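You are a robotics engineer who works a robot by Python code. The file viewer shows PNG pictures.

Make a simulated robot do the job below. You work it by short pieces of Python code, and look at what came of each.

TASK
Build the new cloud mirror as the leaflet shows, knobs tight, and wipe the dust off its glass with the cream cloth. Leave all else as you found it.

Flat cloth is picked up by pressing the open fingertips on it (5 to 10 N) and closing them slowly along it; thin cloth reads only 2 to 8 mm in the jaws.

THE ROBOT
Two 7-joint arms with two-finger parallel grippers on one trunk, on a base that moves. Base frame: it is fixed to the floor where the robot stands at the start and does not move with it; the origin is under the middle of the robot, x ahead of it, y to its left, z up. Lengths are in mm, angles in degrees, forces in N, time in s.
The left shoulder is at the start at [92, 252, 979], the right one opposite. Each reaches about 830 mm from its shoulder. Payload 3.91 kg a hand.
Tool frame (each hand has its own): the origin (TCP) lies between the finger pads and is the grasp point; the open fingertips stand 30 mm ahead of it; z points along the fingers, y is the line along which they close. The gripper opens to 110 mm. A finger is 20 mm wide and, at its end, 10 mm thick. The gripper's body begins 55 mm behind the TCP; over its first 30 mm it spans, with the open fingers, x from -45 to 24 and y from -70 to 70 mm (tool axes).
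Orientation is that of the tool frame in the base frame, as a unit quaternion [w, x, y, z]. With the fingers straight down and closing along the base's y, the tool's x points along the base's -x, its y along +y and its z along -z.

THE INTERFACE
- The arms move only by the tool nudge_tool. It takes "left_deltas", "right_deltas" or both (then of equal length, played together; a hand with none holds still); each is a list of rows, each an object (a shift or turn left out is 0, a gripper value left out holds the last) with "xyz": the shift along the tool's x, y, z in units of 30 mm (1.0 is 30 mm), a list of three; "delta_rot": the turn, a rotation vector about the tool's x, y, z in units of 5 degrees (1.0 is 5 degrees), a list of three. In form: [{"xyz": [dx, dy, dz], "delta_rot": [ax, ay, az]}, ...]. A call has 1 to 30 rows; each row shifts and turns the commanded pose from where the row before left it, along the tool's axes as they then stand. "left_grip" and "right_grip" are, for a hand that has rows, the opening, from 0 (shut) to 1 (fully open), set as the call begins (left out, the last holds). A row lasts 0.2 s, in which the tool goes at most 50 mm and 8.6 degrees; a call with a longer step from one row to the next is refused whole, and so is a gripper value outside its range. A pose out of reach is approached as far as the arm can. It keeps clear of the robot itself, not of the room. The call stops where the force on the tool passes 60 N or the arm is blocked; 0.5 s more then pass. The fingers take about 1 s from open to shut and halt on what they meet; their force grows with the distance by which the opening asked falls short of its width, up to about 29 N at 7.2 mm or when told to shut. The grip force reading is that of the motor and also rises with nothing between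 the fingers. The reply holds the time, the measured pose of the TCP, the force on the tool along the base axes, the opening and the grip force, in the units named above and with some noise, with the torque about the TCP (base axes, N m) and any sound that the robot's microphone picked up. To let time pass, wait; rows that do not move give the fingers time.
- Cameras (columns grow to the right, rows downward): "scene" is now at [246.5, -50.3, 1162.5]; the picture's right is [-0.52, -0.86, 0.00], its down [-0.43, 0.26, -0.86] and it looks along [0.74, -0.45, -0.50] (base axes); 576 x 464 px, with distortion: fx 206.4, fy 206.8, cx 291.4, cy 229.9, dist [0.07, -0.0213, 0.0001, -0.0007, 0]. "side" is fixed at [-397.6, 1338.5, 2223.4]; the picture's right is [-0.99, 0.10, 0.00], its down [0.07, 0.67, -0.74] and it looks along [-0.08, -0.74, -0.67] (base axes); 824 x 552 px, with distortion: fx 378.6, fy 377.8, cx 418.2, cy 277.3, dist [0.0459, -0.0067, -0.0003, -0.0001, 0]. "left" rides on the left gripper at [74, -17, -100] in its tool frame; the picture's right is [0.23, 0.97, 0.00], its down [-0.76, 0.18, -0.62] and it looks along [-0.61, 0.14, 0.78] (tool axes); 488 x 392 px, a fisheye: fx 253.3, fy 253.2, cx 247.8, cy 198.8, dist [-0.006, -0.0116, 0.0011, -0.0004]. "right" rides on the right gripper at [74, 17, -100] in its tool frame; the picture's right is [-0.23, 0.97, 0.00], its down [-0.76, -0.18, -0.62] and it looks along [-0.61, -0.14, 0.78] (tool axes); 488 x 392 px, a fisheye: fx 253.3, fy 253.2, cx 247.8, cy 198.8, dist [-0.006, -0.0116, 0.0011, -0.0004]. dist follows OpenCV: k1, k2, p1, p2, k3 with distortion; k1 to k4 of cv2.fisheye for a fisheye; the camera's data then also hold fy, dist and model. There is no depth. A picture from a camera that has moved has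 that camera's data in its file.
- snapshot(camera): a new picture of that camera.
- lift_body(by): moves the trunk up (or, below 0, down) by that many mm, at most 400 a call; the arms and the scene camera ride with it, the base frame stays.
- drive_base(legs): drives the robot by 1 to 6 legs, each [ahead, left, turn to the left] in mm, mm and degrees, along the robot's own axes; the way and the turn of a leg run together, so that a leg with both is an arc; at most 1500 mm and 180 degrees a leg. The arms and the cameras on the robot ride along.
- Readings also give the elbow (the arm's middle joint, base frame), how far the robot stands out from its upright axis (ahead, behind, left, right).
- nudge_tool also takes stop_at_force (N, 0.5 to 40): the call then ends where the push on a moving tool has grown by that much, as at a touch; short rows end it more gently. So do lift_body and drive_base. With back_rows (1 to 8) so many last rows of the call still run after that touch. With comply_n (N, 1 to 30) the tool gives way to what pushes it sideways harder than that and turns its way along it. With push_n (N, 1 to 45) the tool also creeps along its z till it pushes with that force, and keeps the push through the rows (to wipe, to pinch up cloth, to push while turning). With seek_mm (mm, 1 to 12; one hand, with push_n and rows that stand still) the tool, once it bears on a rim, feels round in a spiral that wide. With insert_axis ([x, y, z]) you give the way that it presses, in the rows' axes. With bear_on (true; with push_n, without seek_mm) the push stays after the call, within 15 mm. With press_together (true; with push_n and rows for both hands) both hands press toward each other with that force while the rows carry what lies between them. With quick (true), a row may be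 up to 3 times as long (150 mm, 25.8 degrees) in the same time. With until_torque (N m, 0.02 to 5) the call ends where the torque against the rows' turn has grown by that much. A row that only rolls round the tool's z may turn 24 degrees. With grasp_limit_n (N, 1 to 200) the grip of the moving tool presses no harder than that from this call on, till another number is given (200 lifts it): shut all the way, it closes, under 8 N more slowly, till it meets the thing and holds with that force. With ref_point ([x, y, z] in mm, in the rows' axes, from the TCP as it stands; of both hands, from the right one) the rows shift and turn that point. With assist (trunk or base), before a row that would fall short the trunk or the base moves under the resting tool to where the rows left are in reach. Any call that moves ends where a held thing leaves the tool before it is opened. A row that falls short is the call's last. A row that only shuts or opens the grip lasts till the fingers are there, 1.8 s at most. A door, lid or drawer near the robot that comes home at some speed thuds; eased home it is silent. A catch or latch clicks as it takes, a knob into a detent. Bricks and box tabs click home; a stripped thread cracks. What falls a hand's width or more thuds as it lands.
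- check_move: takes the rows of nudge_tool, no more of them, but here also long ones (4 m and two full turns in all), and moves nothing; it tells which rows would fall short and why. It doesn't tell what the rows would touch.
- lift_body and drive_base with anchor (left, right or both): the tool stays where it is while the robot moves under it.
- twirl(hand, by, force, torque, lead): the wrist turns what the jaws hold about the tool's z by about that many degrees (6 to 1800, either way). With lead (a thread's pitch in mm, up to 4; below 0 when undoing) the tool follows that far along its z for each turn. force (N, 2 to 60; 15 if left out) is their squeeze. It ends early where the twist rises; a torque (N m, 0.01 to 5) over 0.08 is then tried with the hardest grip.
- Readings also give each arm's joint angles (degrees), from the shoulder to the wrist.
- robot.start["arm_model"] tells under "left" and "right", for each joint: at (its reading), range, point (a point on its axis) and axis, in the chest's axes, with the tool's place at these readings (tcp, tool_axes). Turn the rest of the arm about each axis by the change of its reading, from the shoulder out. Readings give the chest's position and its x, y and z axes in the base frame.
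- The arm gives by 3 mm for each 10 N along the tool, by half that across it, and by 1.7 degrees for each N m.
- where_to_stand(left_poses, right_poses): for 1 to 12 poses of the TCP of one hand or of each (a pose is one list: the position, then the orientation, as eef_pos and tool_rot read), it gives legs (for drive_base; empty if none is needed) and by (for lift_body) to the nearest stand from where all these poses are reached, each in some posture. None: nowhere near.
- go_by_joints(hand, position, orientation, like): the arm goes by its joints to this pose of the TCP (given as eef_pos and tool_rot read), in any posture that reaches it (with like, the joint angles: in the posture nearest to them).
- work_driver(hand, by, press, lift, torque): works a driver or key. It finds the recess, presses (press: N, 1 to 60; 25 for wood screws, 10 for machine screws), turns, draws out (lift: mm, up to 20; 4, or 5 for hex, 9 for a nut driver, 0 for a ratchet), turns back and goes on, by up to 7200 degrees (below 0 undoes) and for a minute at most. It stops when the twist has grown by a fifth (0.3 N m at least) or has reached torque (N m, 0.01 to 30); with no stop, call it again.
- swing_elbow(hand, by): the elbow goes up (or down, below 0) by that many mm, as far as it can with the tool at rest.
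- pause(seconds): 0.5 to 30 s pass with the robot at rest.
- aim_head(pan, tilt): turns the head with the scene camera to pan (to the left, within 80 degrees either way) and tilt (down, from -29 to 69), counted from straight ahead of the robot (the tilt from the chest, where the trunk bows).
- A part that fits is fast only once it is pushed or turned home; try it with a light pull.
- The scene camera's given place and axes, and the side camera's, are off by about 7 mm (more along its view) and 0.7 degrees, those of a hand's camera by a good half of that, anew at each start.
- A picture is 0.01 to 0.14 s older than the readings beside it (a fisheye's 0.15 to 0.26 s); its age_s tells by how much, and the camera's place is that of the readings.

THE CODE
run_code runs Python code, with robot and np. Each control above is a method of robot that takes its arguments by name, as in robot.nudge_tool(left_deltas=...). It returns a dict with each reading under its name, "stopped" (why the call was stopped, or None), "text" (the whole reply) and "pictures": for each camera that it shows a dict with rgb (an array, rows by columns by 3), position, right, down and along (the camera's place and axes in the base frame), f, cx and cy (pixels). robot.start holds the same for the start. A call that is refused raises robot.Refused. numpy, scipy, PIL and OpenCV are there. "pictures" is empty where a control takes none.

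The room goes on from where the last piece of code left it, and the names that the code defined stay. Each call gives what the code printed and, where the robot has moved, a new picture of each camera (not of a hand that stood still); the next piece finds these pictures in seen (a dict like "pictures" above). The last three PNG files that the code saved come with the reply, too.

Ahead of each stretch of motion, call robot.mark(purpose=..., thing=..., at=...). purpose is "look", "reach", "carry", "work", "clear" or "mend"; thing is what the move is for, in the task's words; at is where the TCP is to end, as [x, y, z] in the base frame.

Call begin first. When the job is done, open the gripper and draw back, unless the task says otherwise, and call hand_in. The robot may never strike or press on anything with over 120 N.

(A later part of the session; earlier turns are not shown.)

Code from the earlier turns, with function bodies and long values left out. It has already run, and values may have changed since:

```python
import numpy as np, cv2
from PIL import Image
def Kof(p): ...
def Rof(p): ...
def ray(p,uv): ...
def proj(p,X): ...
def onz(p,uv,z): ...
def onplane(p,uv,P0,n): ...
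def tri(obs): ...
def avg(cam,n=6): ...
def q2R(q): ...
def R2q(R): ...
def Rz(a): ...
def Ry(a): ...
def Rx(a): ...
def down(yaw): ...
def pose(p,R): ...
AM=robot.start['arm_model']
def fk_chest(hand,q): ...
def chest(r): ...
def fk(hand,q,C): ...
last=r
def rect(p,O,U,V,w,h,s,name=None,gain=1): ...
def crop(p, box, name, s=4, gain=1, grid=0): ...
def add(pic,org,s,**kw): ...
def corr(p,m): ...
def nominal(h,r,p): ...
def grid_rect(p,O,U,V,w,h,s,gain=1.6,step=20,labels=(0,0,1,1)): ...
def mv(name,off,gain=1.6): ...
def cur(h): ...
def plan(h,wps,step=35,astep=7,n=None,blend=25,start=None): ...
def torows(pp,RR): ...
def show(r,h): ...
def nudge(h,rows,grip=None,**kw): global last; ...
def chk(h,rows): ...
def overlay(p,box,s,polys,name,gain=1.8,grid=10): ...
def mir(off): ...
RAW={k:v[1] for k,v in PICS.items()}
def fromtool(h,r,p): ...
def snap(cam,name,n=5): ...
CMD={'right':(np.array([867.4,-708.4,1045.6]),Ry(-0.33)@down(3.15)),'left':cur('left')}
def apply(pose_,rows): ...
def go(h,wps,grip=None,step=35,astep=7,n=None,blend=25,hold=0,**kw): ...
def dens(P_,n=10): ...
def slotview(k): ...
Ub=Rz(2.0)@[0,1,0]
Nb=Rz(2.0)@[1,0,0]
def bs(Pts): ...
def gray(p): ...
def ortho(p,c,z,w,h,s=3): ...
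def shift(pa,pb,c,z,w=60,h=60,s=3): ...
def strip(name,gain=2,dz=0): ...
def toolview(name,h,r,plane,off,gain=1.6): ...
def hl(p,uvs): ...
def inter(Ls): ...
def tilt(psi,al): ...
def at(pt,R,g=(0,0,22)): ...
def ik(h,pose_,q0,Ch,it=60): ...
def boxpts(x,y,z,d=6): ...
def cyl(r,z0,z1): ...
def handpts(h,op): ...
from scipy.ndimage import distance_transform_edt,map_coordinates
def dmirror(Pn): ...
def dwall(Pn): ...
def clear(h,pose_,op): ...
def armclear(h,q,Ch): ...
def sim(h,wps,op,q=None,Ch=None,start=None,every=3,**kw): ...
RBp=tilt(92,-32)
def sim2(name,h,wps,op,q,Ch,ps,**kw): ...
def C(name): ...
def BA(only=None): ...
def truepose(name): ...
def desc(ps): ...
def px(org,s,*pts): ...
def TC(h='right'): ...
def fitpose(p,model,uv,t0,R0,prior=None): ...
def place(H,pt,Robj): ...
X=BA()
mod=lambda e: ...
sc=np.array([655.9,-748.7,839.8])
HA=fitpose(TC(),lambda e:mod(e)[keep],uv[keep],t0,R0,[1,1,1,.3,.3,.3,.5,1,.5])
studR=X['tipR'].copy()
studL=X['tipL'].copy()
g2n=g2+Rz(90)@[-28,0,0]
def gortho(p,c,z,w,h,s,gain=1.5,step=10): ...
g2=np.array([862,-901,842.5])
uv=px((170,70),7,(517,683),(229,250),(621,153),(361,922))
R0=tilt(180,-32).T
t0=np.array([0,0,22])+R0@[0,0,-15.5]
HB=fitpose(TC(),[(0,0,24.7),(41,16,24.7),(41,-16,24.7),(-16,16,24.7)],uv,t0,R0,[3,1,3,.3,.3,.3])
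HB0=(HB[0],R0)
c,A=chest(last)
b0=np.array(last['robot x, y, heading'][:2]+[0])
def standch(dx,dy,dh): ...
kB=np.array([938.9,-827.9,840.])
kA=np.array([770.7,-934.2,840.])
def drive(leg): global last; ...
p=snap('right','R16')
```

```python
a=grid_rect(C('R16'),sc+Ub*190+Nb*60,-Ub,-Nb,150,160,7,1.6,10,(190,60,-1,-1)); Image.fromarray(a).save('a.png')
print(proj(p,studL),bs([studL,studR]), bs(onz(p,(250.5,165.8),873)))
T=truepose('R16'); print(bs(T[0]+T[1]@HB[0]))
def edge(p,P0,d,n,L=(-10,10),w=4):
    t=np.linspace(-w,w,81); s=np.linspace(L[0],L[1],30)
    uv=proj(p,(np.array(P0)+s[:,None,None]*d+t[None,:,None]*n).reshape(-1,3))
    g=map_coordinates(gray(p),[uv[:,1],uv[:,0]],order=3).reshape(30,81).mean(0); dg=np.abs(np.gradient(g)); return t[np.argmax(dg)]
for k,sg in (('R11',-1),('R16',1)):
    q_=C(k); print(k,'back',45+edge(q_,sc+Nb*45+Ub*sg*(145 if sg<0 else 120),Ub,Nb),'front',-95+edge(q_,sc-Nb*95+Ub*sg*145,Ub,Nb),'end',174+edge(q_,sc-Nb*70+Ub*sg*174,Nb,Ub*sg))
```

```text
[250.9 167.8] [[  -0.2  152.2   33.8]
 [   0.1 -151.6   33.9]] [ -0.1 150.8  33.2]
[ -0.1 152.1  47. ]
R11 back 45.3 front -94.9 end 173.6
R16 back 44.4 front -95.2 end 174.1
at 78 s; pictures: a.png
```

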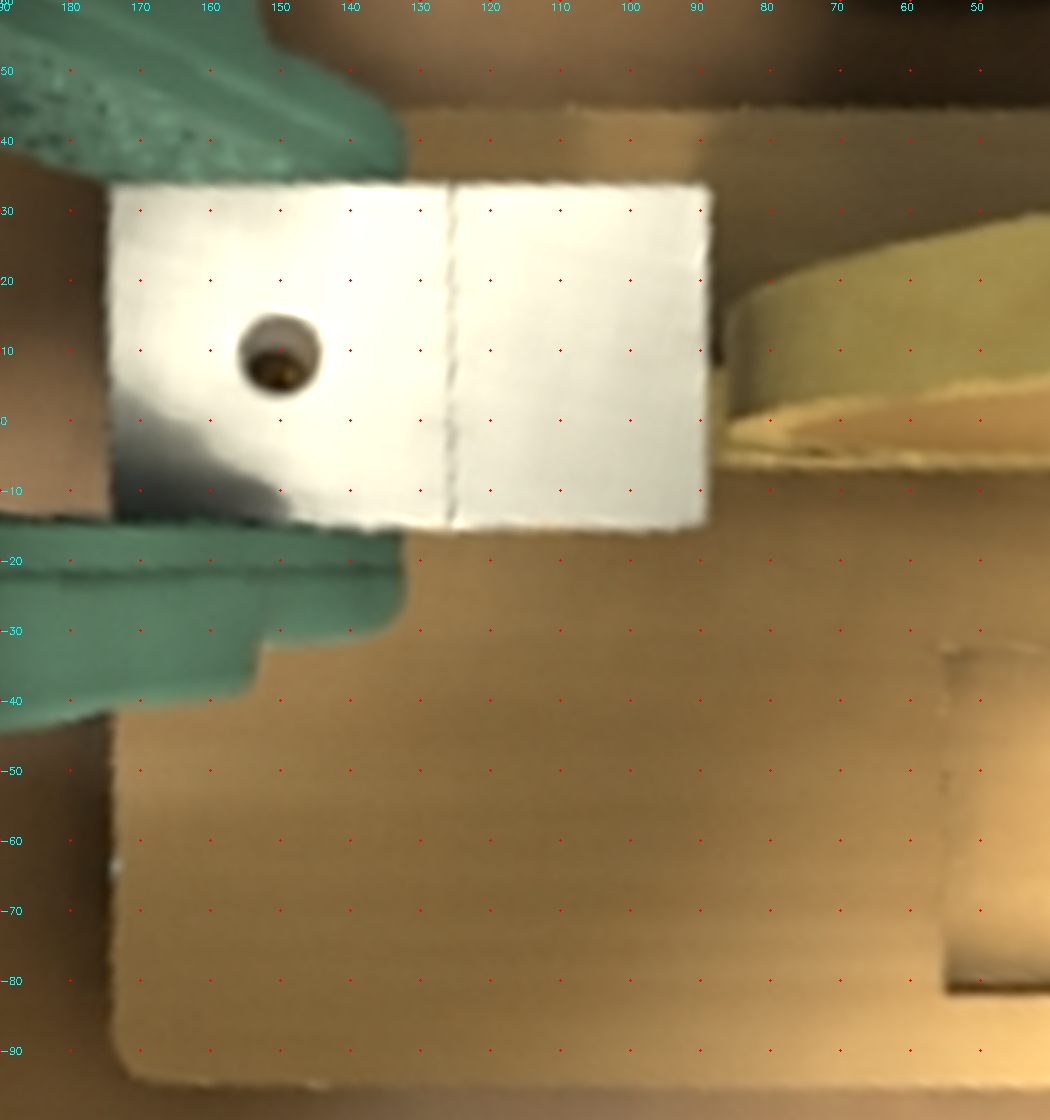

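```python
d=-0.6*Nb-0.4*Ub
go('right',[place(HB0,studL+d+[0,0,6],Rz(-88)),place(HB0,studL+d+[0,0,-36.5],Rz(-88))],n=16,blend=1,stop_at_force=5)
p=snap('right','R17')
crop(p,(170,70,330,230),'a.png',6,1.6,10);
```

```text
right t 79.6 stop: stopped in row 7 (right hand): the force on the tool changed by as much as was asked; the commanded pose now lies on the row's line, as far along as the tool got pos [649.5, -585.0, 906.4] yaw 92.3 z [0.023, -0.529, -0.849] F [1.0, 0.0, 0.7] T [0.01, -0.02, 0.04] open 31.2 gf 29.4
   q [-47.4, 136.7, 42.5, 138.5, 74.4, -89.2, 1.7] elbow [637.7, -739.4, 1237.7]
   ! right joints allow a turn about the tool's z of: [170.0, -170.0]
   ! stopped in row 7 (right hand): the force on the tool changed by as much as was asked; the commanded pose now lies on the row's line, as far along as the tool got
at 80 s; pictures: scene, right, side, a.png
```

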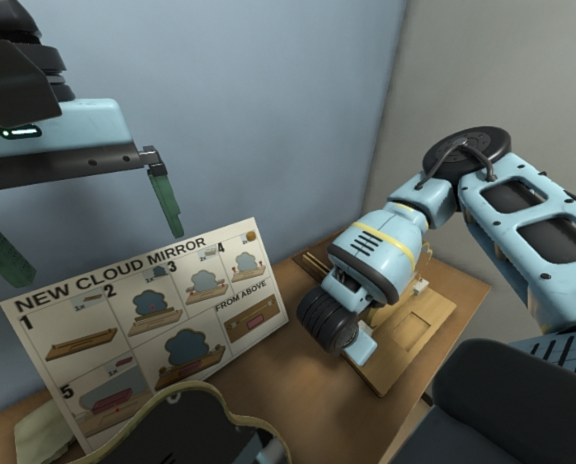

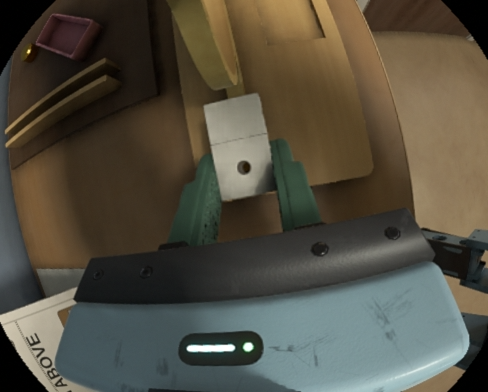

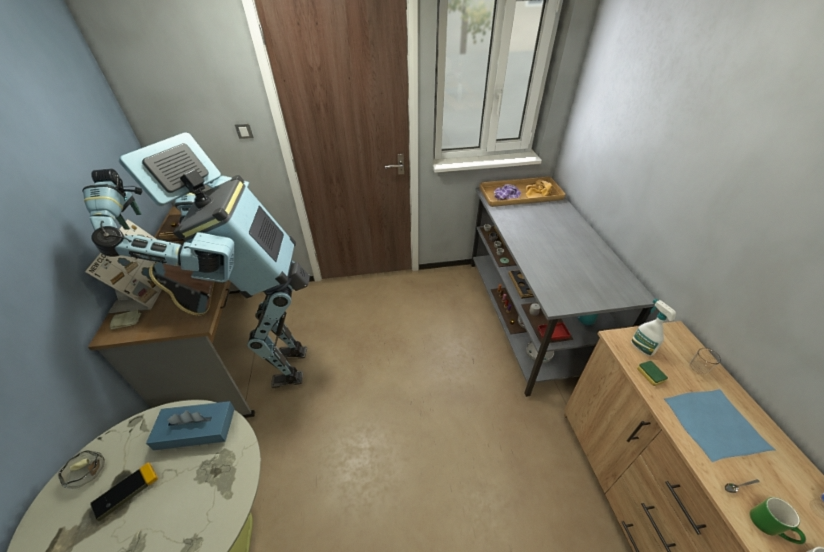

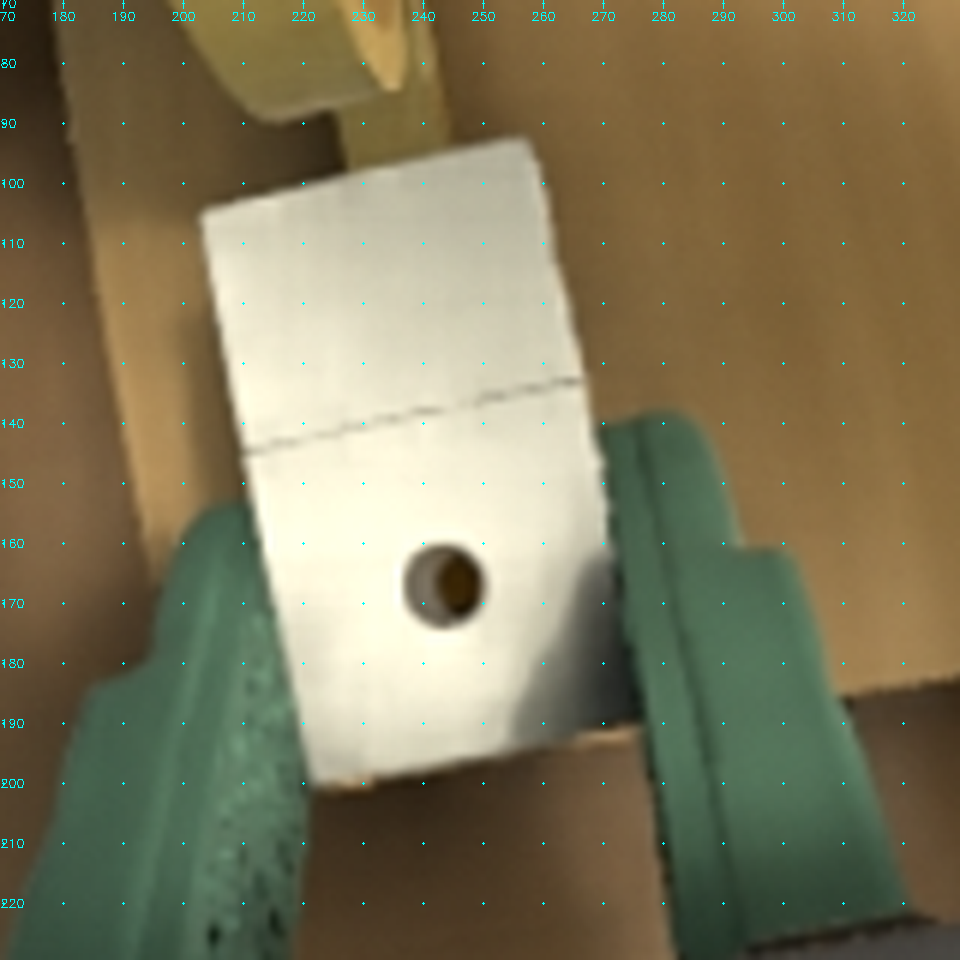

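```python
def baseedges(k,sg):
    q_=C(k); b=45+edge(q_,sc+Nb*45+Ub*sg*(145 if sg<0 else 115),Ub,Nb); f=-95+edge(q_,sc-Nb*95+Ub*sg*145,Ub,Nb); e=174+edge(q_,sc-Nb*70+Ub*sg*174,Nb,Ub*sg)
    print(k,'back %.1f front %.1f end %.1f'%(b,f,e),'cam',bs(q_['position']),'front2',-95+edge(q_,sc-Nb*95+Ub*sg*60,Ub,Nb))
for k in ('R16','R17'):
    baseedges(k,1); T=truepose(k); print(bs(T[0]+T[1]@HB[0]))
baseedges('R11',-1);baseedges('R12',-1);T=truepose('R12'); print(bs(T[0]+T[1]@HA[0]))
T=truepose('R17'); circ=np.array([[np.cos(a),np.sin(a),0] for a in np.linspace(0,2*np.pi,24,endpoint=False)])
a=overlay(p,(228,152,260,182),20,[T[0]+(HB[0]+circ*3.75@HB[1].T)@T[1].T,T[0]+(HB[0]+(circ*3.75+[0,0,24.7])@HB[1].T)@T[1].T],None,4,5)
Image.fromarray(np.hstack([a,crop(p,(228,152,260,182),None,20,6,5)])).save('a.png')
```

```text
R16 back 44.4 front -95.2 end 174.1 cam [-18.5 154.5 210.4] front2 -95.3
[ -0.1 152.1  47. ]
R17 back 45.9 front -94.3 end 174.3 cam [-18.7 155.5 194.2] front2 -94.4
[ -0.  152.7  30.9]
R11 back 45.3 front -94.9 end 173.6 cam [ -18.6 -257.8  166. ] front2 -94.7
R12 back 45.6 front -95.9 end 173.4 cam [ -18.8 -255.8  117.1] front2 -96.1
[  -0.3 -151.5    0.8]
at 80 s; pictures: a.png
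```

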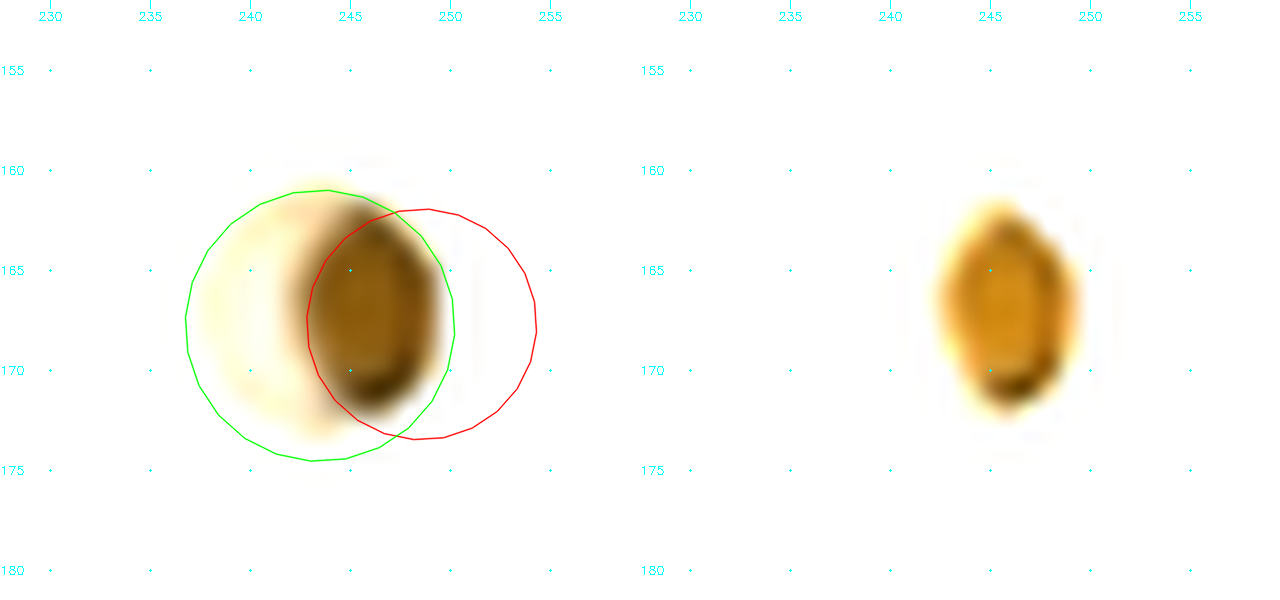

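```python
CMD['right']=place(HB0,studL+d+[0,0,-2],Rz(-88))
d=0.8*Nb-0.7*Ub
robot.mark(purpose='work',thing='second white clamp onto its stud',at=place(HB0,studL+[0,0,-34],Rz(-88))[0].round().tolist())
go('right',[place(HB0,studL+d+[0,0,0],Rz(-88))],n=2,hold=1)
go('right',[place(HB0,studL+d+[0,0,-38],Rz(-88))],n=12,blend=1,stop_at_force=5)
p=snap('right','R18');baseedges('R18',1); T=truepose('R18'); print(bs(T[0]+T[1]@HB[0]))
crop(p,(218,142,270,192),'a.png',12,2.5,5);
```

```text
right t 80.3 stop: None pos [651.1, -586.4, 909.2] yaw 92.2 z [0.022, -0.528, -0.849] F [0.1, 0.2, 0.7] T [0.01, 0.0, -0.03] open 31.2 gf 29.1
   q [-46.9, 136.4, 42.5, 138.5, 74.8, -89.3, 1.2] elbow [636.0, -740.9, 1241.2]
   ! right joints allow a turn about the tool's z of: [170.0, -170.0]
right t 83.2 stop: stopped in row 12 (right hand): the force on the tool changed by as much as was asked; the commanded pose now lies on the row's line, as far along as the tool got pos [650.3, -585.6, 873.7] yaw 92.2 z [0.024, -0.529, -0.848] F [-0.2, -0.9, 0.1] T [-0.01, -0.03, 0.01] open 31.2 gf 29.0
   q [-51.9, 138.8, 40.4, 135.6, 70.1, -86.6, 3.6] elbow [647.0, -733.4, 1219.6]
   ! right joints allow a turn about the tool's z of: [170.0, -170.0]
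   ! stopped in row 12 (right hand): the force on the tool changed by as much as was asked; the commanded pose now lies on the row's line, as far along as the tool got
R18 back 45.2 front -94.7 end 174.3 cam [-18.2 155.1 161.5] front2 -94.6
[  0.8 152.   -1.8]
at 83 s; pictures: scene, right, side, a.png
```

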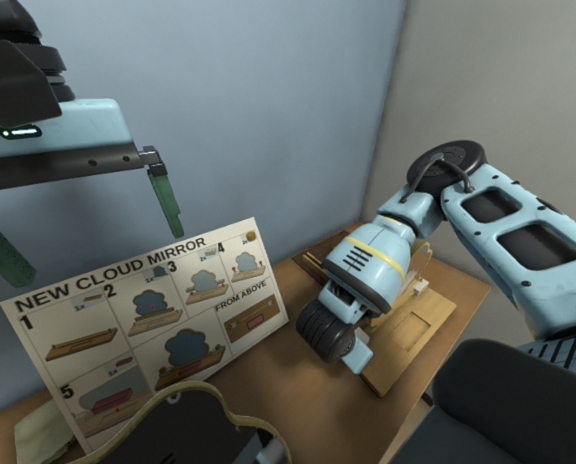

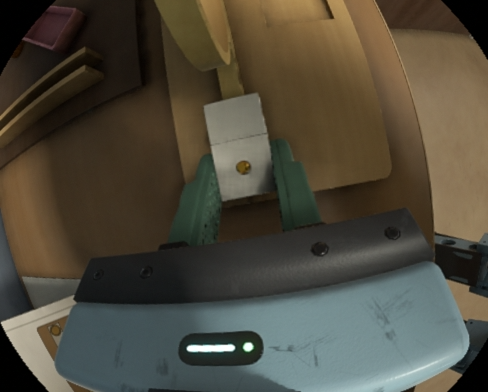

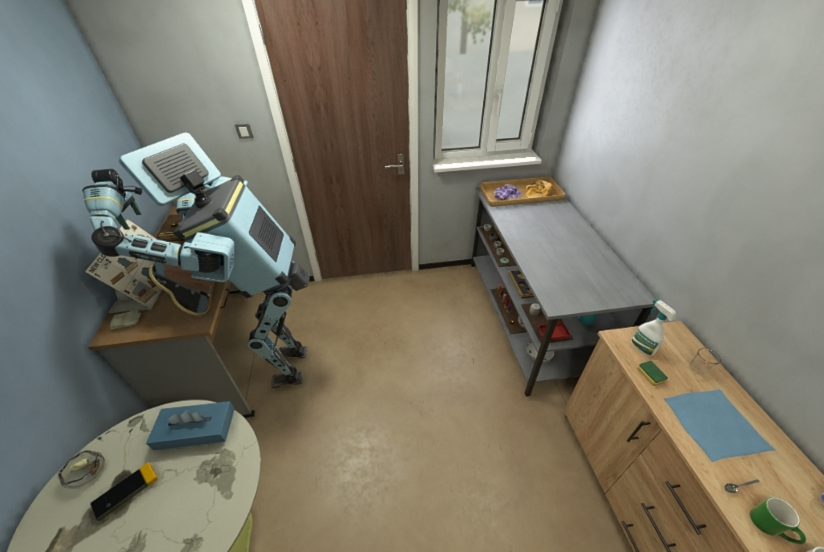

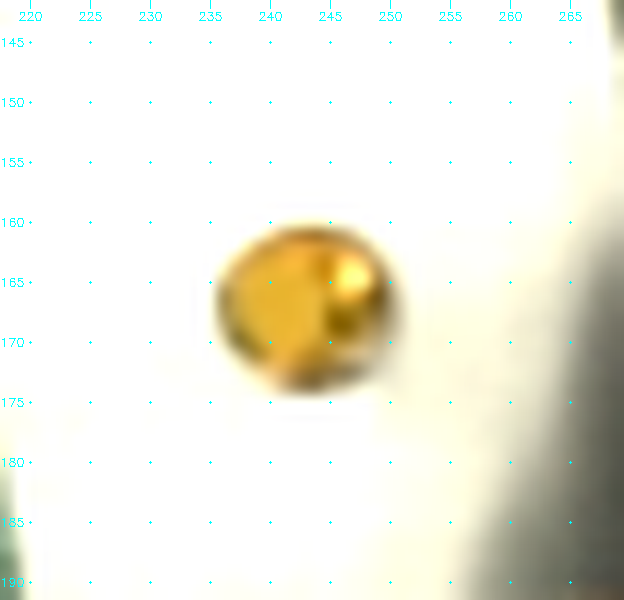

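```python
CMD['right']=(cur('right')[0]+[0,0,0.5],tilt(92,-32))
gk=(-4,0,30); kB=np.array([938.9,-827.9,830.5]); RK=tilt(135,-26)
wK=[(CMD['right'][0]+[0,12,50],None),at((760,-625,905),tilt(100,-30),gk),at(kB+[-20,20,65],RK,gk),at(kB+[0,0,32],RK,gk)]
q,ps=sim('right',wK+[at(kB,RK,gk)],42,every=2)
Ch=chest(last)
q,ps=sim('right',[at(kB+[0,0,70],RK,gk),at((760,-615,905),tilt(120,-26),gk),at(studL+[30,5,28],tilt(120,-26),gk),at(studL+[0,0,15],tilt(120,-26),gk)]+[at(studL+[0,0,0],tilt(a,-26),gk) for a in (120,100,75,50,30)],36,q,Ch,ps,every=2)
```

```text
1 [ 653. -578.  912.]  [-47, 138, 44, 138, 77, -89, 2] elb [ 639. -732. 1246.] {'body': (85, 285, 933), 'cam': (45, 356, 1017), 'fing': (41, 320, 881)} arm (72, 292)
3 [ 704. -594.  929.]  [-43, 135, 44, 131, 77, -88, -13] elb [ 624. -746. 1259.] {'body': (59, 237, 950), 'cam': (37, 305, 1033), 'fing': (28, 271, 897)} arm (76, 262)
5 [ 763. -622.  932.]  [-41, 133, 43, 121, 75, -83, -29] elb [ 613. -756. 1260.] {'body': (40, 181, 955), 'cam': (74, 244, 1037), 'fing': (70, 213, 901)} arm (71, 226)
7 [ 806. -672.  930.]  [-40, 128, 40, 114, 70, -76, -49] elb [ 591. -779. 1254.] {'body': (60, 144, 954), 'cam': (112, 195, 1035), 'fing': (101, 172, 898)} arm (56, 209)
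9 [ 849. -724.  928.]  [-40, 124, 39, 104, 70, -67, -69] elb [ 577. -792. 1246.] {'body': (84, 109, 953), 'cam': (150, 148, 1032), 'fing': (139, 132, 896)} arm (39, 191)
11 [ 891. -776.  925.]  [-42, 123, 39, 91, 74, -57, -90] elb [ 575. -795. 1236.] {'body': (119, 76, 952), 'cam': (194, 101, 1030), 'fing': (178, 93, 894)} arm (35, 169)
13 [ 926. -815.  898.]  [-51, 126, 41, 75, 82, -49, -106] elb [ 597. -783. 1214.] {'body': (148, 47, 925), 'cam': (231, 64, 1002), 'fing': (212, 60, 866)} arm (26, 142)
15 [ 932. -821.  859.]  [-57, 129, 42, 69, 83, -44, -107] elb [ 611. -773. 1193.] {'body': (152, 42, 887), 'cam': (235, 59, 963), 'fing': (218, 55, 827)} arm (8, 134)
1 [ 932. -821.  886.]  [-53, 128, 42, 72, 83, -47, -108] elb [ 604. -778. 1206.] {'body': (152, 42, 913), 'cam': (236, 59, 990), 'fing': (220, 57, 854)} arm (21, 136)
3 [ 922. -809.  928.]  [-46, 125, 41, 79, 82, -53, -105] elb [ 587. -788. 1229.] {'body': (148, 50, 955), 'cam': (229, 69, 1032), 'fing': (210, 67, 896)} arm (42, 146)
5 [ 881. -759.  931.]  [-40, 123, 38, 95, 74, -59, -88] elb [ 571. -796. 1243.] {'body': (110, 86, 958), 'cam': (185, 109, 1035), 'fing': (171, 105, 899)} arm (38, 177)
7 [ 839. -708.  932.]  [-37, 123, 38, 108, 69, -65, -72] elb [ 567. -797. 1251.] {'body': (71, 122, 959), 'cam': (144, 151, 1036), 'fing': (131, 144, 900)} arm (40, 206)
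9 [ 797. -657.  933.]  [-37, 125, 38, 119, 68, -72, -57] elb [ 575. -789. 1258.] {'body': (41, 159, 960), 'cam': (108, 193, 1037), 'fing': (91, 183, 901)} arm (51, 231)
11 [ 752. -610.  933.]  [-38, 129, 41, 129, 68, -77, -42] elb [ 593. -774. 1263.] {'body': (31, 198, 961), 'cam': (72, 237, 1037), 'fing': (66, 225, 901)} arm (65, 253)
13 [ 691. -588.  931.]  [-39, 129, 40, 141, 65, -81, -31] elb [ 593. -774. 1261.] {'body': (35, 258, 958), 'cam': (34, 297, 1035), 'fing': (28, 285, 899)} arm (71, 253)
15 [ 647. -588.  908.] ERR [-43, 128, 37, 144, 58, -84, -22] elb [ 597. -777. 1243.] {'body': (61, 302, 935), 'cam': (12, 341, 1012), 'fing': (29, 329, 876)} arm (53, 250)
17 [ 648. -587.  902.]  [-46, 130, 40, 143, 65, -85, -12] elb [ 608. -769. 1236.] {'body': (65, 295, 930), 'cam': (16, 351, 1006), 'fing': (27, 328, 871)} arm (54, 258)
19 [ 650. -587.  902.]  [-47, 131, 43, 139, 72, -86, -3] elb [ 612. -766. 1234.] {'body': (68, 290, 930), 'cam': (18, 361, 1006), 'fing': (29, 327, 871)} arm (52, 261)
21 [ 652. -587.  902.]  [-48, 131, 45, 135, 79, -86, 4] elb [ 613. -765. 1231.] {'body': (66, 270, 930), 'cam': (19, 357, 1006), 'fing': (27, 319, 871)} arm (50, 261)
23 [ 654. -588.  902.]  [-49, 130, 47, 132, 85, -86, 12] elb [ 611. -768. 1227.] {'body': (61, 256, 930), 'cam': (25, 353, 1006), 'fing': (25, 312, 871)} arm (46, 259)
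25 [ 656. -589.  902.]  [-49, 129, 48, 128, 91, -86, 19] elb [ 607. -773. 1224.] {'body': (54, 244, 930), 'cam': (33, 350, 1006), 'fing': (23, 308, 871)} arm (41, 254)
27 [ 658. -590.  902.]  [-50, 127, 49, 125, 95, -85, 26] elb [ 600. -779. 1221.] {'body': (45, 228, 930), 'cam': (42, 348, 1006), 'fing': (21, 307, 871)} arm (35, 248)
29 [ 658. -592.  902.]  [-50, 126, 49, 123, 98, -84, 31] elb [ 595. -784. 1218.] {'body': (37, 219, 930), 'cam': (47, 346, 1006), 'fing': (20, 308, 871)} arm (31, 243)
30 [ 659. -592.  902.]  [-50, 125, 49, 123, 99, -84, 32] elb [ 593. -785. 1218.] {'body': (35, 218, 930), 'cam': (48, 346, 1006), 'fing': (19, 308, 871)} arm (30, 242)
at 83 s; pictures: none, as the robot has not moved
```

```python
def swing(h,q,Ch,ps,by):
    z0=fk(h,q,Ch)[2][3][2]; rg=np.array(AM[h]['range'])
    for i in range(200):
        p,R,pts,axs=fk_chest(h,q); J=np.r_[np.cross(axs,p-pts).T/300,axs.T]; nv=np.linalg.svd(J)[2][-1]
        if (fk(h,q+nv*.1,Ch)[2][3][2]-fk(h,q,Ch)[2][3][2])*by<0: nv=-nv
        q2,_=ik(h,ps,q+nv,Ch)
        if (np.minimum(q2-rg[:,0],rg[:,1]-q2)<2).any() or abs(fk(h,q2,Ch)[2][3][2]-z0)>abs(by): break
        q=q2
    return q
for k,by in ((1,60),(2,60),(3,40),(3,60)):
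    print('swing after wp',k)
    q,ps=sim2('a','right',wK[:k],42,np.array(last['right_joint angles']),Ch,CMD['right'])
    q=swing('right',q,Ch,ps,by); print('  ',q.round(),fk('right',q,Ch)[2][3])
    q,ps=sim2('b','right',wK[k:]+[at(kB,RK,gk)],42,q,Ch,ps)
    q,ps=sim2('c','right',[at(kB+[0,0,70],RK,gk),at((760,-615,905),tilt(112,-26),gk),at(studL+[30,5,28],tilt(112,-26),gk),at(studL+[0,0,15],tilt(112,-26),gk)],36,q,Ch,ps)
    q,ps=sim2('d','right',[at(studL+[0,0,0],tilt(a,-26),gk) for a in (112,100,75,50,22)],36,q,Ch,ps)
print(last['chest position'],RAW['S16']['position'])
```

```text
swing after wp 1
a 2  body [ 80 287 920] cam [  38  359 1004] fing [ 31 323 868] arm [ 63 293] [-45, 138, 45, 139, 79, -90, 2] [ 638. -732. 1253.]
   [-38. 145.  36. 139.  81. -81.   4.] [ 644.8 -703.1 1291. ]
b 15  body [ 39  42 887] cam [ 39  59 963] fing [ 28  55 827] arm [ 18 133] [-53, 132, 34, 69, 88, -40, -106] [ 620. -764. 1206.]
c 16 ERR1 body [ 30  42 899] cam [ 20  59 976] fing [ 27  57 840] arm [ 24 133] [-35, 136, 30, 144, 66, -76, -13] [ 611. -746. 1287.]
d 16 ERR1 body [ 27 212 930] cam [  15  345 1006] fing [ 16 307 871] arm [ 38 237] [-42, 129, 39, 121, 105, -76, 34] [ 598. -775. 1248.]
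swing after wp 2
a 6  body [ 42 185 916] cam [  36  249 1001] fing [ 28 217 864] arm [ 60 227] [-42, 134, 43, 122, 76, -84, -26] [ 618. -751. 1261.]
   [-32. 145.  29. 122.  82. -70. -24.] [ 629.3 -707.  1316. ]
b 11  body [ 43  42 887] cam [ 78  59 963] fing [ 74  55 827] arm [ 24 131] [-52, 134, 29, 69, 92, -37, -106] [ 625. -757. 1214.]
c 16 ERR1 body [ 30  42 899] cam [ 20  59 976] fing [ 27  57 840] arm [ 30 132] [-31, 141, 26, 144, 66, -72, -11] [ 617. -728. 1308.]
d 16 ERR1 body [ 27 212 930] cam [  15  345 1006] fing [ 16 307 871] arm [ 45 236] [-38, 132, 33, 121, 108, -72, 33] [ 604. -764. 1265.]
swing after wp 3
a 14  body [ 40  60 908] cam [ 33  77 993] fing [ 22  74 856] arm [ 35 156] [-45, 124, 41, 83, 79, -53, -103] [ 580. -793. 1230.]
   [ -36.  132.   22.   83.   90.  -42. -101.] [ 599.4 -766.1 1268.9]
b 3  body [146  42 887] cam [229  59 963] fing [209  55 827] arm [ 27 131] [-51, 135, 26, 69, 94, -36, -106] [ 629. -752. 1218.]
c 16 ERR1 body [ 30  42 899] cam [ 20  59 976] fing [ 27  57 840] arm [ 33 131] [-30, 143, 24, 144, 66, -69, -9] [ 620. -718. 1317.]
d 16 ERR1 body [ 27 212 930] cam [  15  345 1006] fing [ 16 307 871] arm [ 47 235] [-37, 133, 31, 121, 109, -70, 33] [ 607. -758. 1273.]
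swing after wp 3
a 14  body [ 40  60 908] cam [ 33  77 993] fing [ 22  74 856] arm [ 35 156] [-45, 124, 41, 83, 79, -53, -103] [ 580. -793. 1230.]
   [ -34.  138.   12.   83.   98.  -35. -102.] [ 613.4 -743.3 1289.1]
b 3  body [146  42 887] cam [229  59 963] fing [209  55 827] arm [ 38 128] [-48, 139, 17, 69, 101, -31, -107] [ 640. -737. 1230.]
c 16 ERR1 body [ 30  42 899] cam [ 20  59 976] fing [ 27  57 840] arm [ 44 129] [-29, 146, 22, 144, 66, -66, -8] [ 624. -704. 1329.]
d 16 ERR1 body [ 27 212 930] cam [  15  345 1006] fing [ 16 307 871] arm [ 51 234] [-35, 136, 28, 121, 111, -68, 31] [ 611. -749. 1284.]
[366.9, -275.2, 1182.2] [ 504.9 -329.  1364.4]
at 83 s; pictures: none, as the robot has not moved
```

```python
robot.mark(purpose='clear',thing='second white clamp',at=wK[0][0].round().tolist())
nudge('right',[{}],grip=43)
robot.mark(purpose='reach',thing='knob',at=at(kB,RK,gk)[0].round().tolist())
go('right',wK[:2]+[at(kB+[-8,8,55],RK,gk)])
last=robot.swing_elbow(hand='right',by=50); show(last,'right')
p=snap('right','R19');snap('scene','S19')
print(desc(CMD['right']),desc(cur('right')),armclear('right',last['right_joint angles'],chest(last)))
Image.fromarray(gortho(p,(925,-830),845.5,100,100,8)).save('a.png')
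```

```text
right t 83.7 stop: None pos [650.2, -585.6, 873.6] yaw 92.2 z [0.024, -0.529, -0.848] F [-0.4, 0.2, -0.3] T [-0.01, 0.04, 0.0] open 43.2 gf 0.1
   q [-52.0, 138.8, 40.4, 135.6, 70.1, -86.6, 3.6] elbow [647.0, -733.4, 1219.6]
   ! right joints allow a turn about the tool's z of: [170.0, -170.0]
right t 87.1 stop: None pos [924.0, -812.0, 915.3] yaw 135.0 z [0.307, -0.309, -0.9] F [-0.2, -0.4, -0.4] T [-0.01, 0.01, 0.01] open 43.2 gf 0.1
   q [-47.4, 125.7, 40.3, 77.1, 82.3, -50.3, -106.2] elbow [589.6, -788.3, 1223.6]
   ! right joints allow a turn about the tool's z of: [280.0, -60.0]
right t 88.4 stop: None pos [923.5, -813.4, 914.1] yaw 135.0 z [0.31, -0.31, -0.899] F [-0.6, -0.1, 0.2] T [0.0, 0.01, 0.03] open 43.2 gf 0.0
   q [-38.7, 135.9, 17.9, 77.4, 96.7, -37.6, -105.4] elbow [615.1, -750.6, 1267.1]
([924.1, -813.1, 914.2], 'yaw 135.00', 'tilt -26.00', 'roll -0.00') ([923.5, -813.4, 914.1], 'yaw 134.98', 'tilt -26.02', 'roll -0.02') (61, 140)
at 88 s; pictures: scene, right, side, a.png
```

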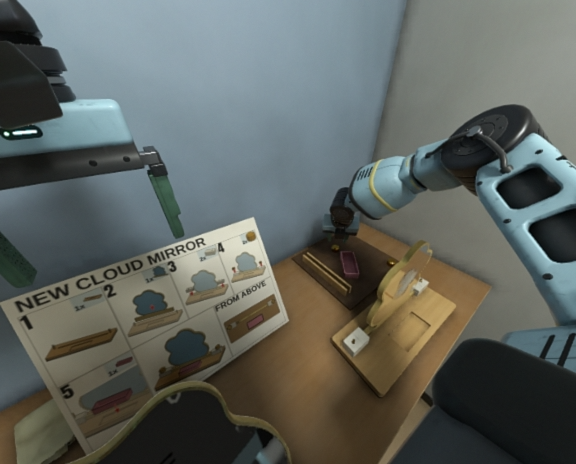

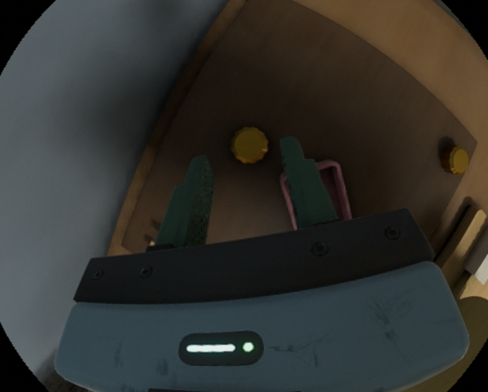

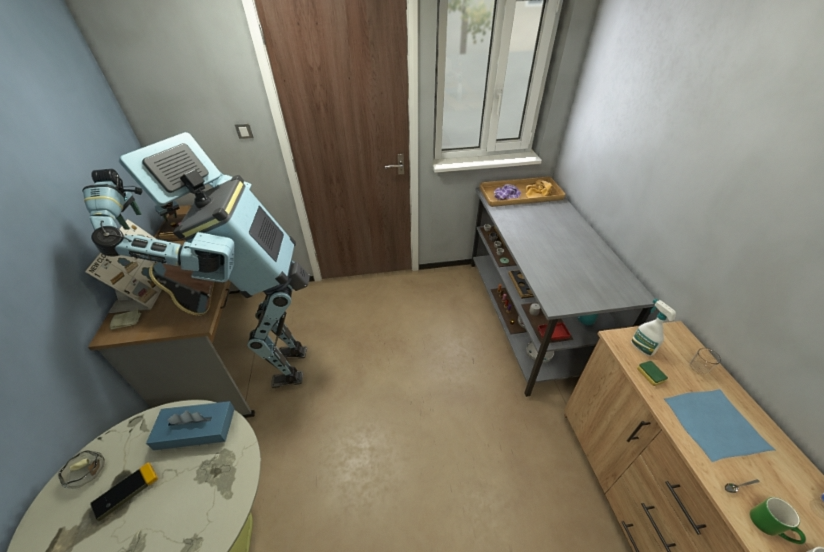

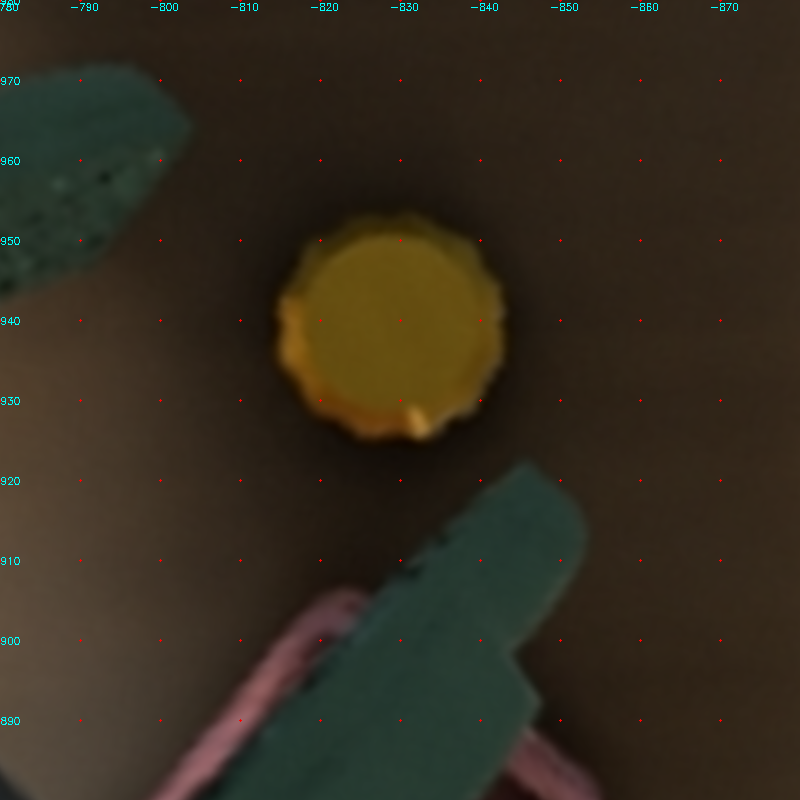

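```python
kB=np.array([940.0,-828.7,830.5])
go('right',[at(kB+[0,0,25],RK,gk),at(kB,RK,gk)],step=15)
nudge('right',[{}],grip=0)
p=snap('right','R20')
Image.fromarray(gortho(p,(940,-829),845.5,60,60,12,2.2)).save('a.png')
print(desc(CMD['right']),desc(cur('right')),armclear('right',last['right_joint angles'],chest(last)))
```

```text
right t 89.8 stop: None pos [932.0, -821.3, 859.6] yaw 134.9 z [0.308, -0.31, -0.9] F [-0.5, -0.5, 0.1] T [0.0, -0.05, 0.0] open 43.2 gf 0.0
   q [-49.3, 136.6, 22.5, 69.4, 96.6, -34.4, -106.7] elbow [631.0, -745.1, 1223.5]
   ! right joints allow a turn about the tool's z of: [280.0, -60.0]
right t 90.6 stop: None pos [932.0, -821.2, 859.5] yaw 134.9 z [0.308, -0.31, -0.9] F [-0.7, -0.5, 0.0] T [0.02, -0.04, -0.02] open 27.3 gf 29.2
   q [-49.2, 136.6, 22.5, 69.4, 96.6, -34.4, -106.7] elbow [631.0, -745.1, 1223.5]
   ! right joints allow a turn about the tool's z of: [280.0, -60.0]
([933.2, -821.9, 859.2], 'yaw 135.00', 'tilt -26.00', 'roll -0.00') ([932.0, -821.2, 859.5], 'yaw 134.87', 'tilt -25.90', 'roll -0.00') (32, 128)
at 91 s; pictures: scene, right, side, a.png
```

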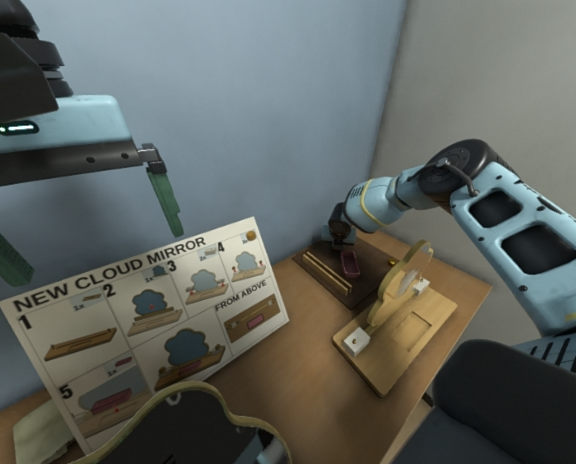

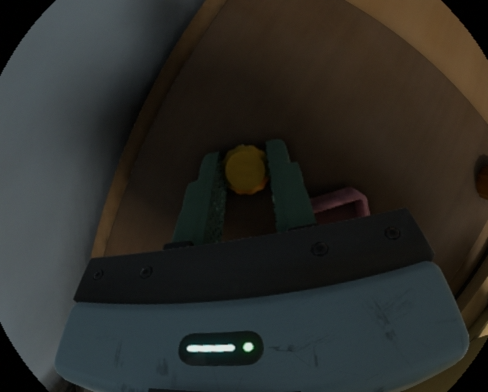

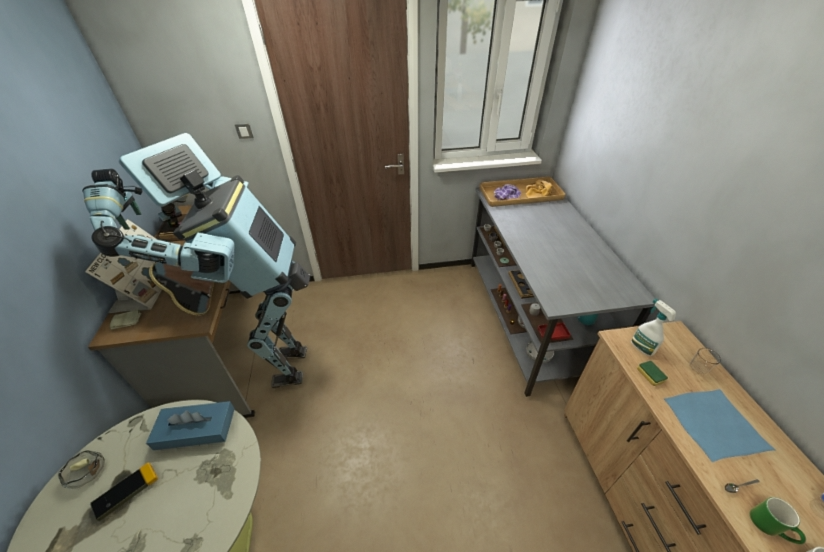

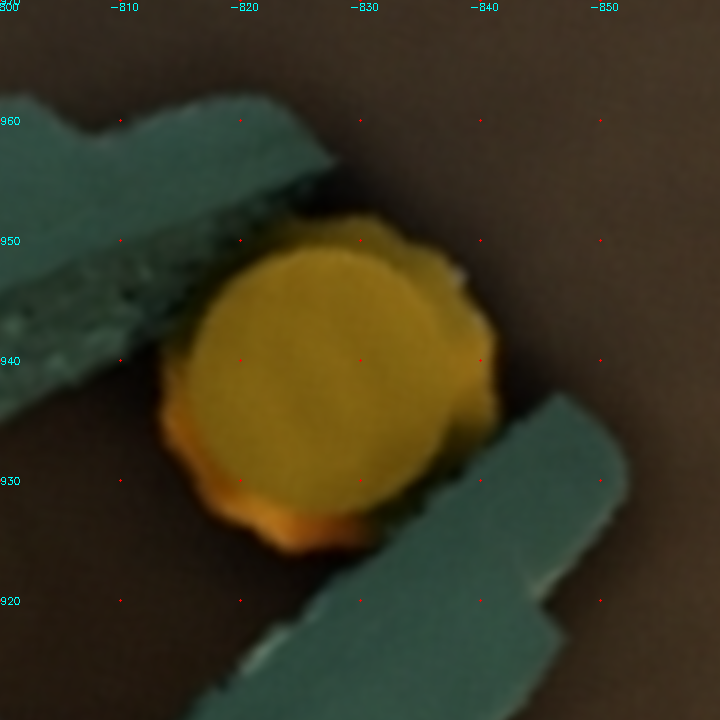

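```python
T=truepose('R20'); kb=T[1].T@(np.array([938.25,-826.8,825.5])-T[0]); print(kb)
RL=tilt(110,-26); studL=sc+Nb*0.5+Ub*151.8+[0,0,33]
robot.mark(purpose='carry',thing='knob',at=at(studL,RL,kb)[0].round().tolist())
go('right',[at((936,-824,890),RK,kb),at((765,-620,900),RL,kb),at(studL+[35,5,24],RL,kb),at(studL+[0,0,9],RL,kb)],step=32)
p=snap('right','R21');snap('scene','S21')
print(desc(CMD['right']),desc(cur('right')));baseedges('R21',1); T=truepose('R21'); print(bs(T[0]+T[1]@kb))
def bortho(k,u,dz,s=10,w=70,gain=1.6): return grid_rect(C(k),sc+Ub*(u+w/2)+Nb*(w/2)+[0,0,dz],-Ub,-Nb,w,w,s,gain,5,(u+w/2,w/2,-1,-1))
Image.fromarray(np.hstack([bortho('R21',140,24),bortho('R21',140,bs(T[0]+T[1]@kb)[2]+20)])).save('a.png')
```

```text
[-7.3 -0.5 34.2]
Traceback (most recent call last):
  File "code56", line 5, in <module>
    go('right',[at((936,-824,890),RK,kb),at((765,-620,900),RL,kb),at(studL+[35,5,24],RL,kb),at(studL+[0,0,9],RL,kb)],step=32)
    ~~^^^^^^^^^^^^^^^^^^^^^^^^^^^^^^^^^^^^^^^^^^^^^^^^^^^^^^^^^^^^^^^^^^^^^^^^^^^^^^^^^^^^^^^^^^^^^^^^^^^^^^^^^^^^^^^^^^^^^^^
  File "code18", line 12, in go
    if 'every row is in reach' not in t: raise Exception(t)
                                         ^^^^^^^^^^^^^^^^^^
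Exception: right hand would fall short: row 17 (row 17: joint 4 at its end (1 is at the shoulder); short by 9.0 mm and 0.0 degrees; the last pose is in reach with the trunk moved by 50.0 mm; with assist the robot looks for a place from which the rows are in reach)
at 91 s; pictures: scene, side
```

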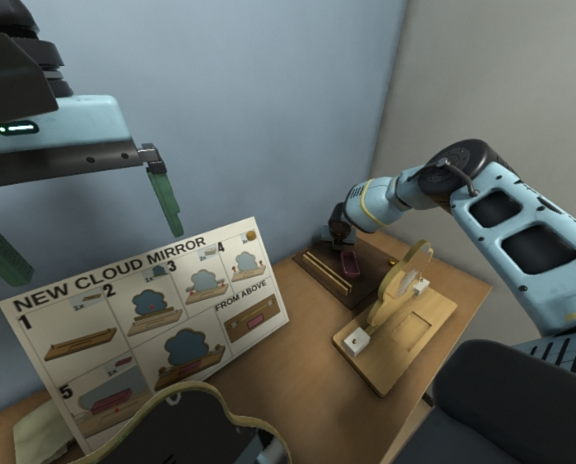

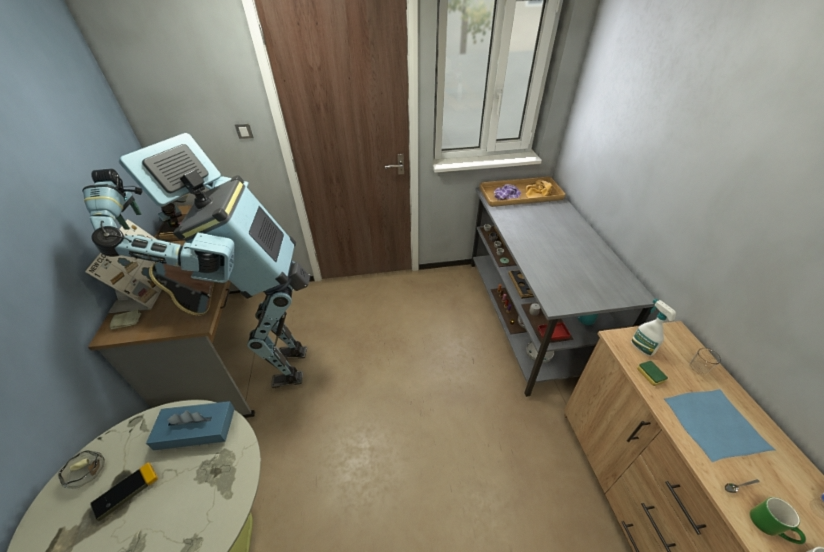

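```python
last=robot.lift_body(by=50); show(last,'right'); print(last['chest position'],last['chest axes'])
for h in CMD: CMD[h]=cur(h)
RL=tilt(130,-26)
w=[at((925,-810,890),RK,kb),at((775,-620,900),RL,kb),at(studL+[35,5,24],RL,kb),at(studL+[0,0,9],RL,kb)]
q,ps=sim('right',w,28,every=2,step=32)
q,ps=sim('right',[at(studL+[0,0,-5],tilt(a,-26),kb) for a in (140,120,100,75,50,25,10)],38,q,chest(last),ps,every=2)
print(chk('right',plan('right',w,start=CMD['right'])))
```

```text
right t 91.8 stop: None pos [933.0, -821.8, 909.3] yaw 134.9 z [0.31, -0.316, -0.897] F [0.3, -0.5, 0.6] T [0.02, 0.01, 0.03] open 27.3 gf 28.9
   q [-66.5, 137.1, 33.8, 59.7, 96.3, -38.7, -112.4] elbow [614.3, -738.7, 1249.8]
[341.8, -275.3, 1237.3] [[0.9693, 0.0017, -0.2459], [-0.0017, 1.0, 0.0001], [0.2459, 0.0003, 0.9693]]
1 [ 911. -795.  923.]  [-59, 136, 29, 73, 89, -39, -101] elb [ 606. -750. 1279.] {'body': (138, 60, 951), 'cam': (217, 78, 1027), 'fing': (203, 79, 891)} arm (65, 150)
3 [ 875. -749.  927.]  [-52, 136, 24, 88, 78, -41, -83] elb [ 599. -750. 1307.] {'body': (103, 93, 954), 'cam': (181, 112, 1031), 'fing': (169, 113, 895)} arm (65, 177)
5 [ 839. -703.  929.]  [-48, 137, 23, 100, 70, -46, -68] elb [ 597. -746. 1323.] {'body': (69, 125, 957), 'cam': (146, 147, 1033), 'fing': (134, 146, 897)} arm (67, 203)
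7 [ 802. -656.  932.]  [-47, 138, 24, 111, 65, -52, -55] elb [ 600. -739. 1332.] {'body': (37, 158, 959), 'cam': (116, 181, 1036), 'fing': (99, 180, 900)} arm (67, 228)
9 [ 763. -615.  933.]  [-47, 140, 26, 120, 62, -58, -43] elb [ 607. -729. 1334.] {'body': (33, 194, 961), 'cam': (85, 219, 1037), 'fing': (75, 217, 902)} arm (77, 256)
11 [ 708. -595.  932.]  [-48, 140, 26, 131, 56, -64, -33] elb [ 606. -732. 1332.] {'body': (14, 248, 959), 'cam': (44, 272, 1036), 'fing': (41, 271, 900)} arm (82, 295)
13 [ 656. -589.  920.]  [-51, 139, 25, 139, 48, -69, -23] elb [ 608. -737. 1316.] {'body': (45, 299, 948), 'cam': (16, 324, 1024), 'fing': (23, 322, 889)} arm (82, 290)
14 [ 645. -591.  916.]  [-52, 138, 24, 141, 46, -70, -22] elb [ 608. -739. 1310.] {'body': (51, 310, 943), 'cam': (12, 335, 1020), 'fing': (22, 333, 884)} arm (80, 287)
1 [ 645. -591.  907.]  [-53, 138, 22, 141, 40, -68, -25] elb [ 608. -741. 1306.] {'body': (48, 316, 934), 'cam': (8, 331, 1011), 'fing': (20, 330, 875)} arm (73, 286)
3 [ 645. -591.  902.]  [-55, 139, 24, 139, 44, -70, -21] elb [ 613. -737. 1298.] {'body': (52, 310, 929), 'cam': (5, 335, 1006), 'fing': (22, 329, 870)} arm (71, 289)
5 [ 647. -590.  902.]  [-57, 139, 29, 136, 53, -72, -13] elb [ 618. -733. 1292.] {'body': (59, 300, 929), 'cam': (9, 343, 1006), 'fing': (24, 328, 870)} arm (72, 293)
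7 [ 649. -589.  902.]  [-58, 140, 33, 133, 62, -74, -6] elb [ 622. -730. 1287.] {'body': (64, 293, 929), 'cam': (14, 353, 1006), 'fing': (26, 326, 870)} arm (72, 296)
9 [ 651. -589.  902.]  [-60, 140, 36, 129, 70, -75, 0] elb [ 623. -730. 1283.] {'body': (66, 285, 929), 'cam': (17, 360, 1006), 'fing': (28, 324, 870)} arm (72, 296)
11 [ 653. -589.  902.]  [-60, 139, 38, 125, 77, -75, 6] elb [ 622. -731. 1279.] {'body': (63, 266, 929), 'cam': (19, 356, 1006), 'fing': (26, 316, 870)} arm (69, 281)
13 [ 654. -589.  902.]  [-61, 138, 39, 121, 84, -75, 12] elb [ 619. -736. 1276.] {'body': (58, 253, 929), 'cam': (26, 353, 1006), 'fing': (24, 310, 870)} arm (65, 265)
15 [ 656. -590.  902.]  [-62, 137, 41, 118, 90, -75, 19] elb [ 615. -742. 1273.] {'body': (51, 239, 929), 'cam': (35, 350, 1006), 'fing': (22, 307, 870)} arm (59, 253)
17 [ 657. -592.  902.]  [-62, 135, 41, 115, 96, -74, 25] elb [ 608. -750. 1269.] {'body': (40, 224, 929), 'cam': (44, 347, 1006), 'fing': (20, 307, 870)} arm (52, 243)
19 [ 659. -593.  902.]  [-62, 132, 42, 112, 101, -73, 32] elb [ 600. -759. 1266.] {'body': (27, 213, 929), 'cam': (51, 346, 1006), 'fing': (15, 310, 870)} arm (45, 237)
21 [ 659. -595.  902.]  [-62, 130, 42, 111, 105, -71, 37] elb [ 591. -768. 1264.] {'body': (16, 209, 929), 'cam': (54, 345, 1006), 'fing': (13, 314, 870)} arm (38, 236)
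22 [ 659. -595.  902.]  [-62, 130, 42, 110, 105, -71, 38] elb [ 589. -770. 1263.] {'body': (13, 208, 929), 'cam': (54, 345, 1006), 'fing': (13, 315, 870)} arm (36, 235)
every row is in reach
at 92 s; pictures: scene, right, left, side
```

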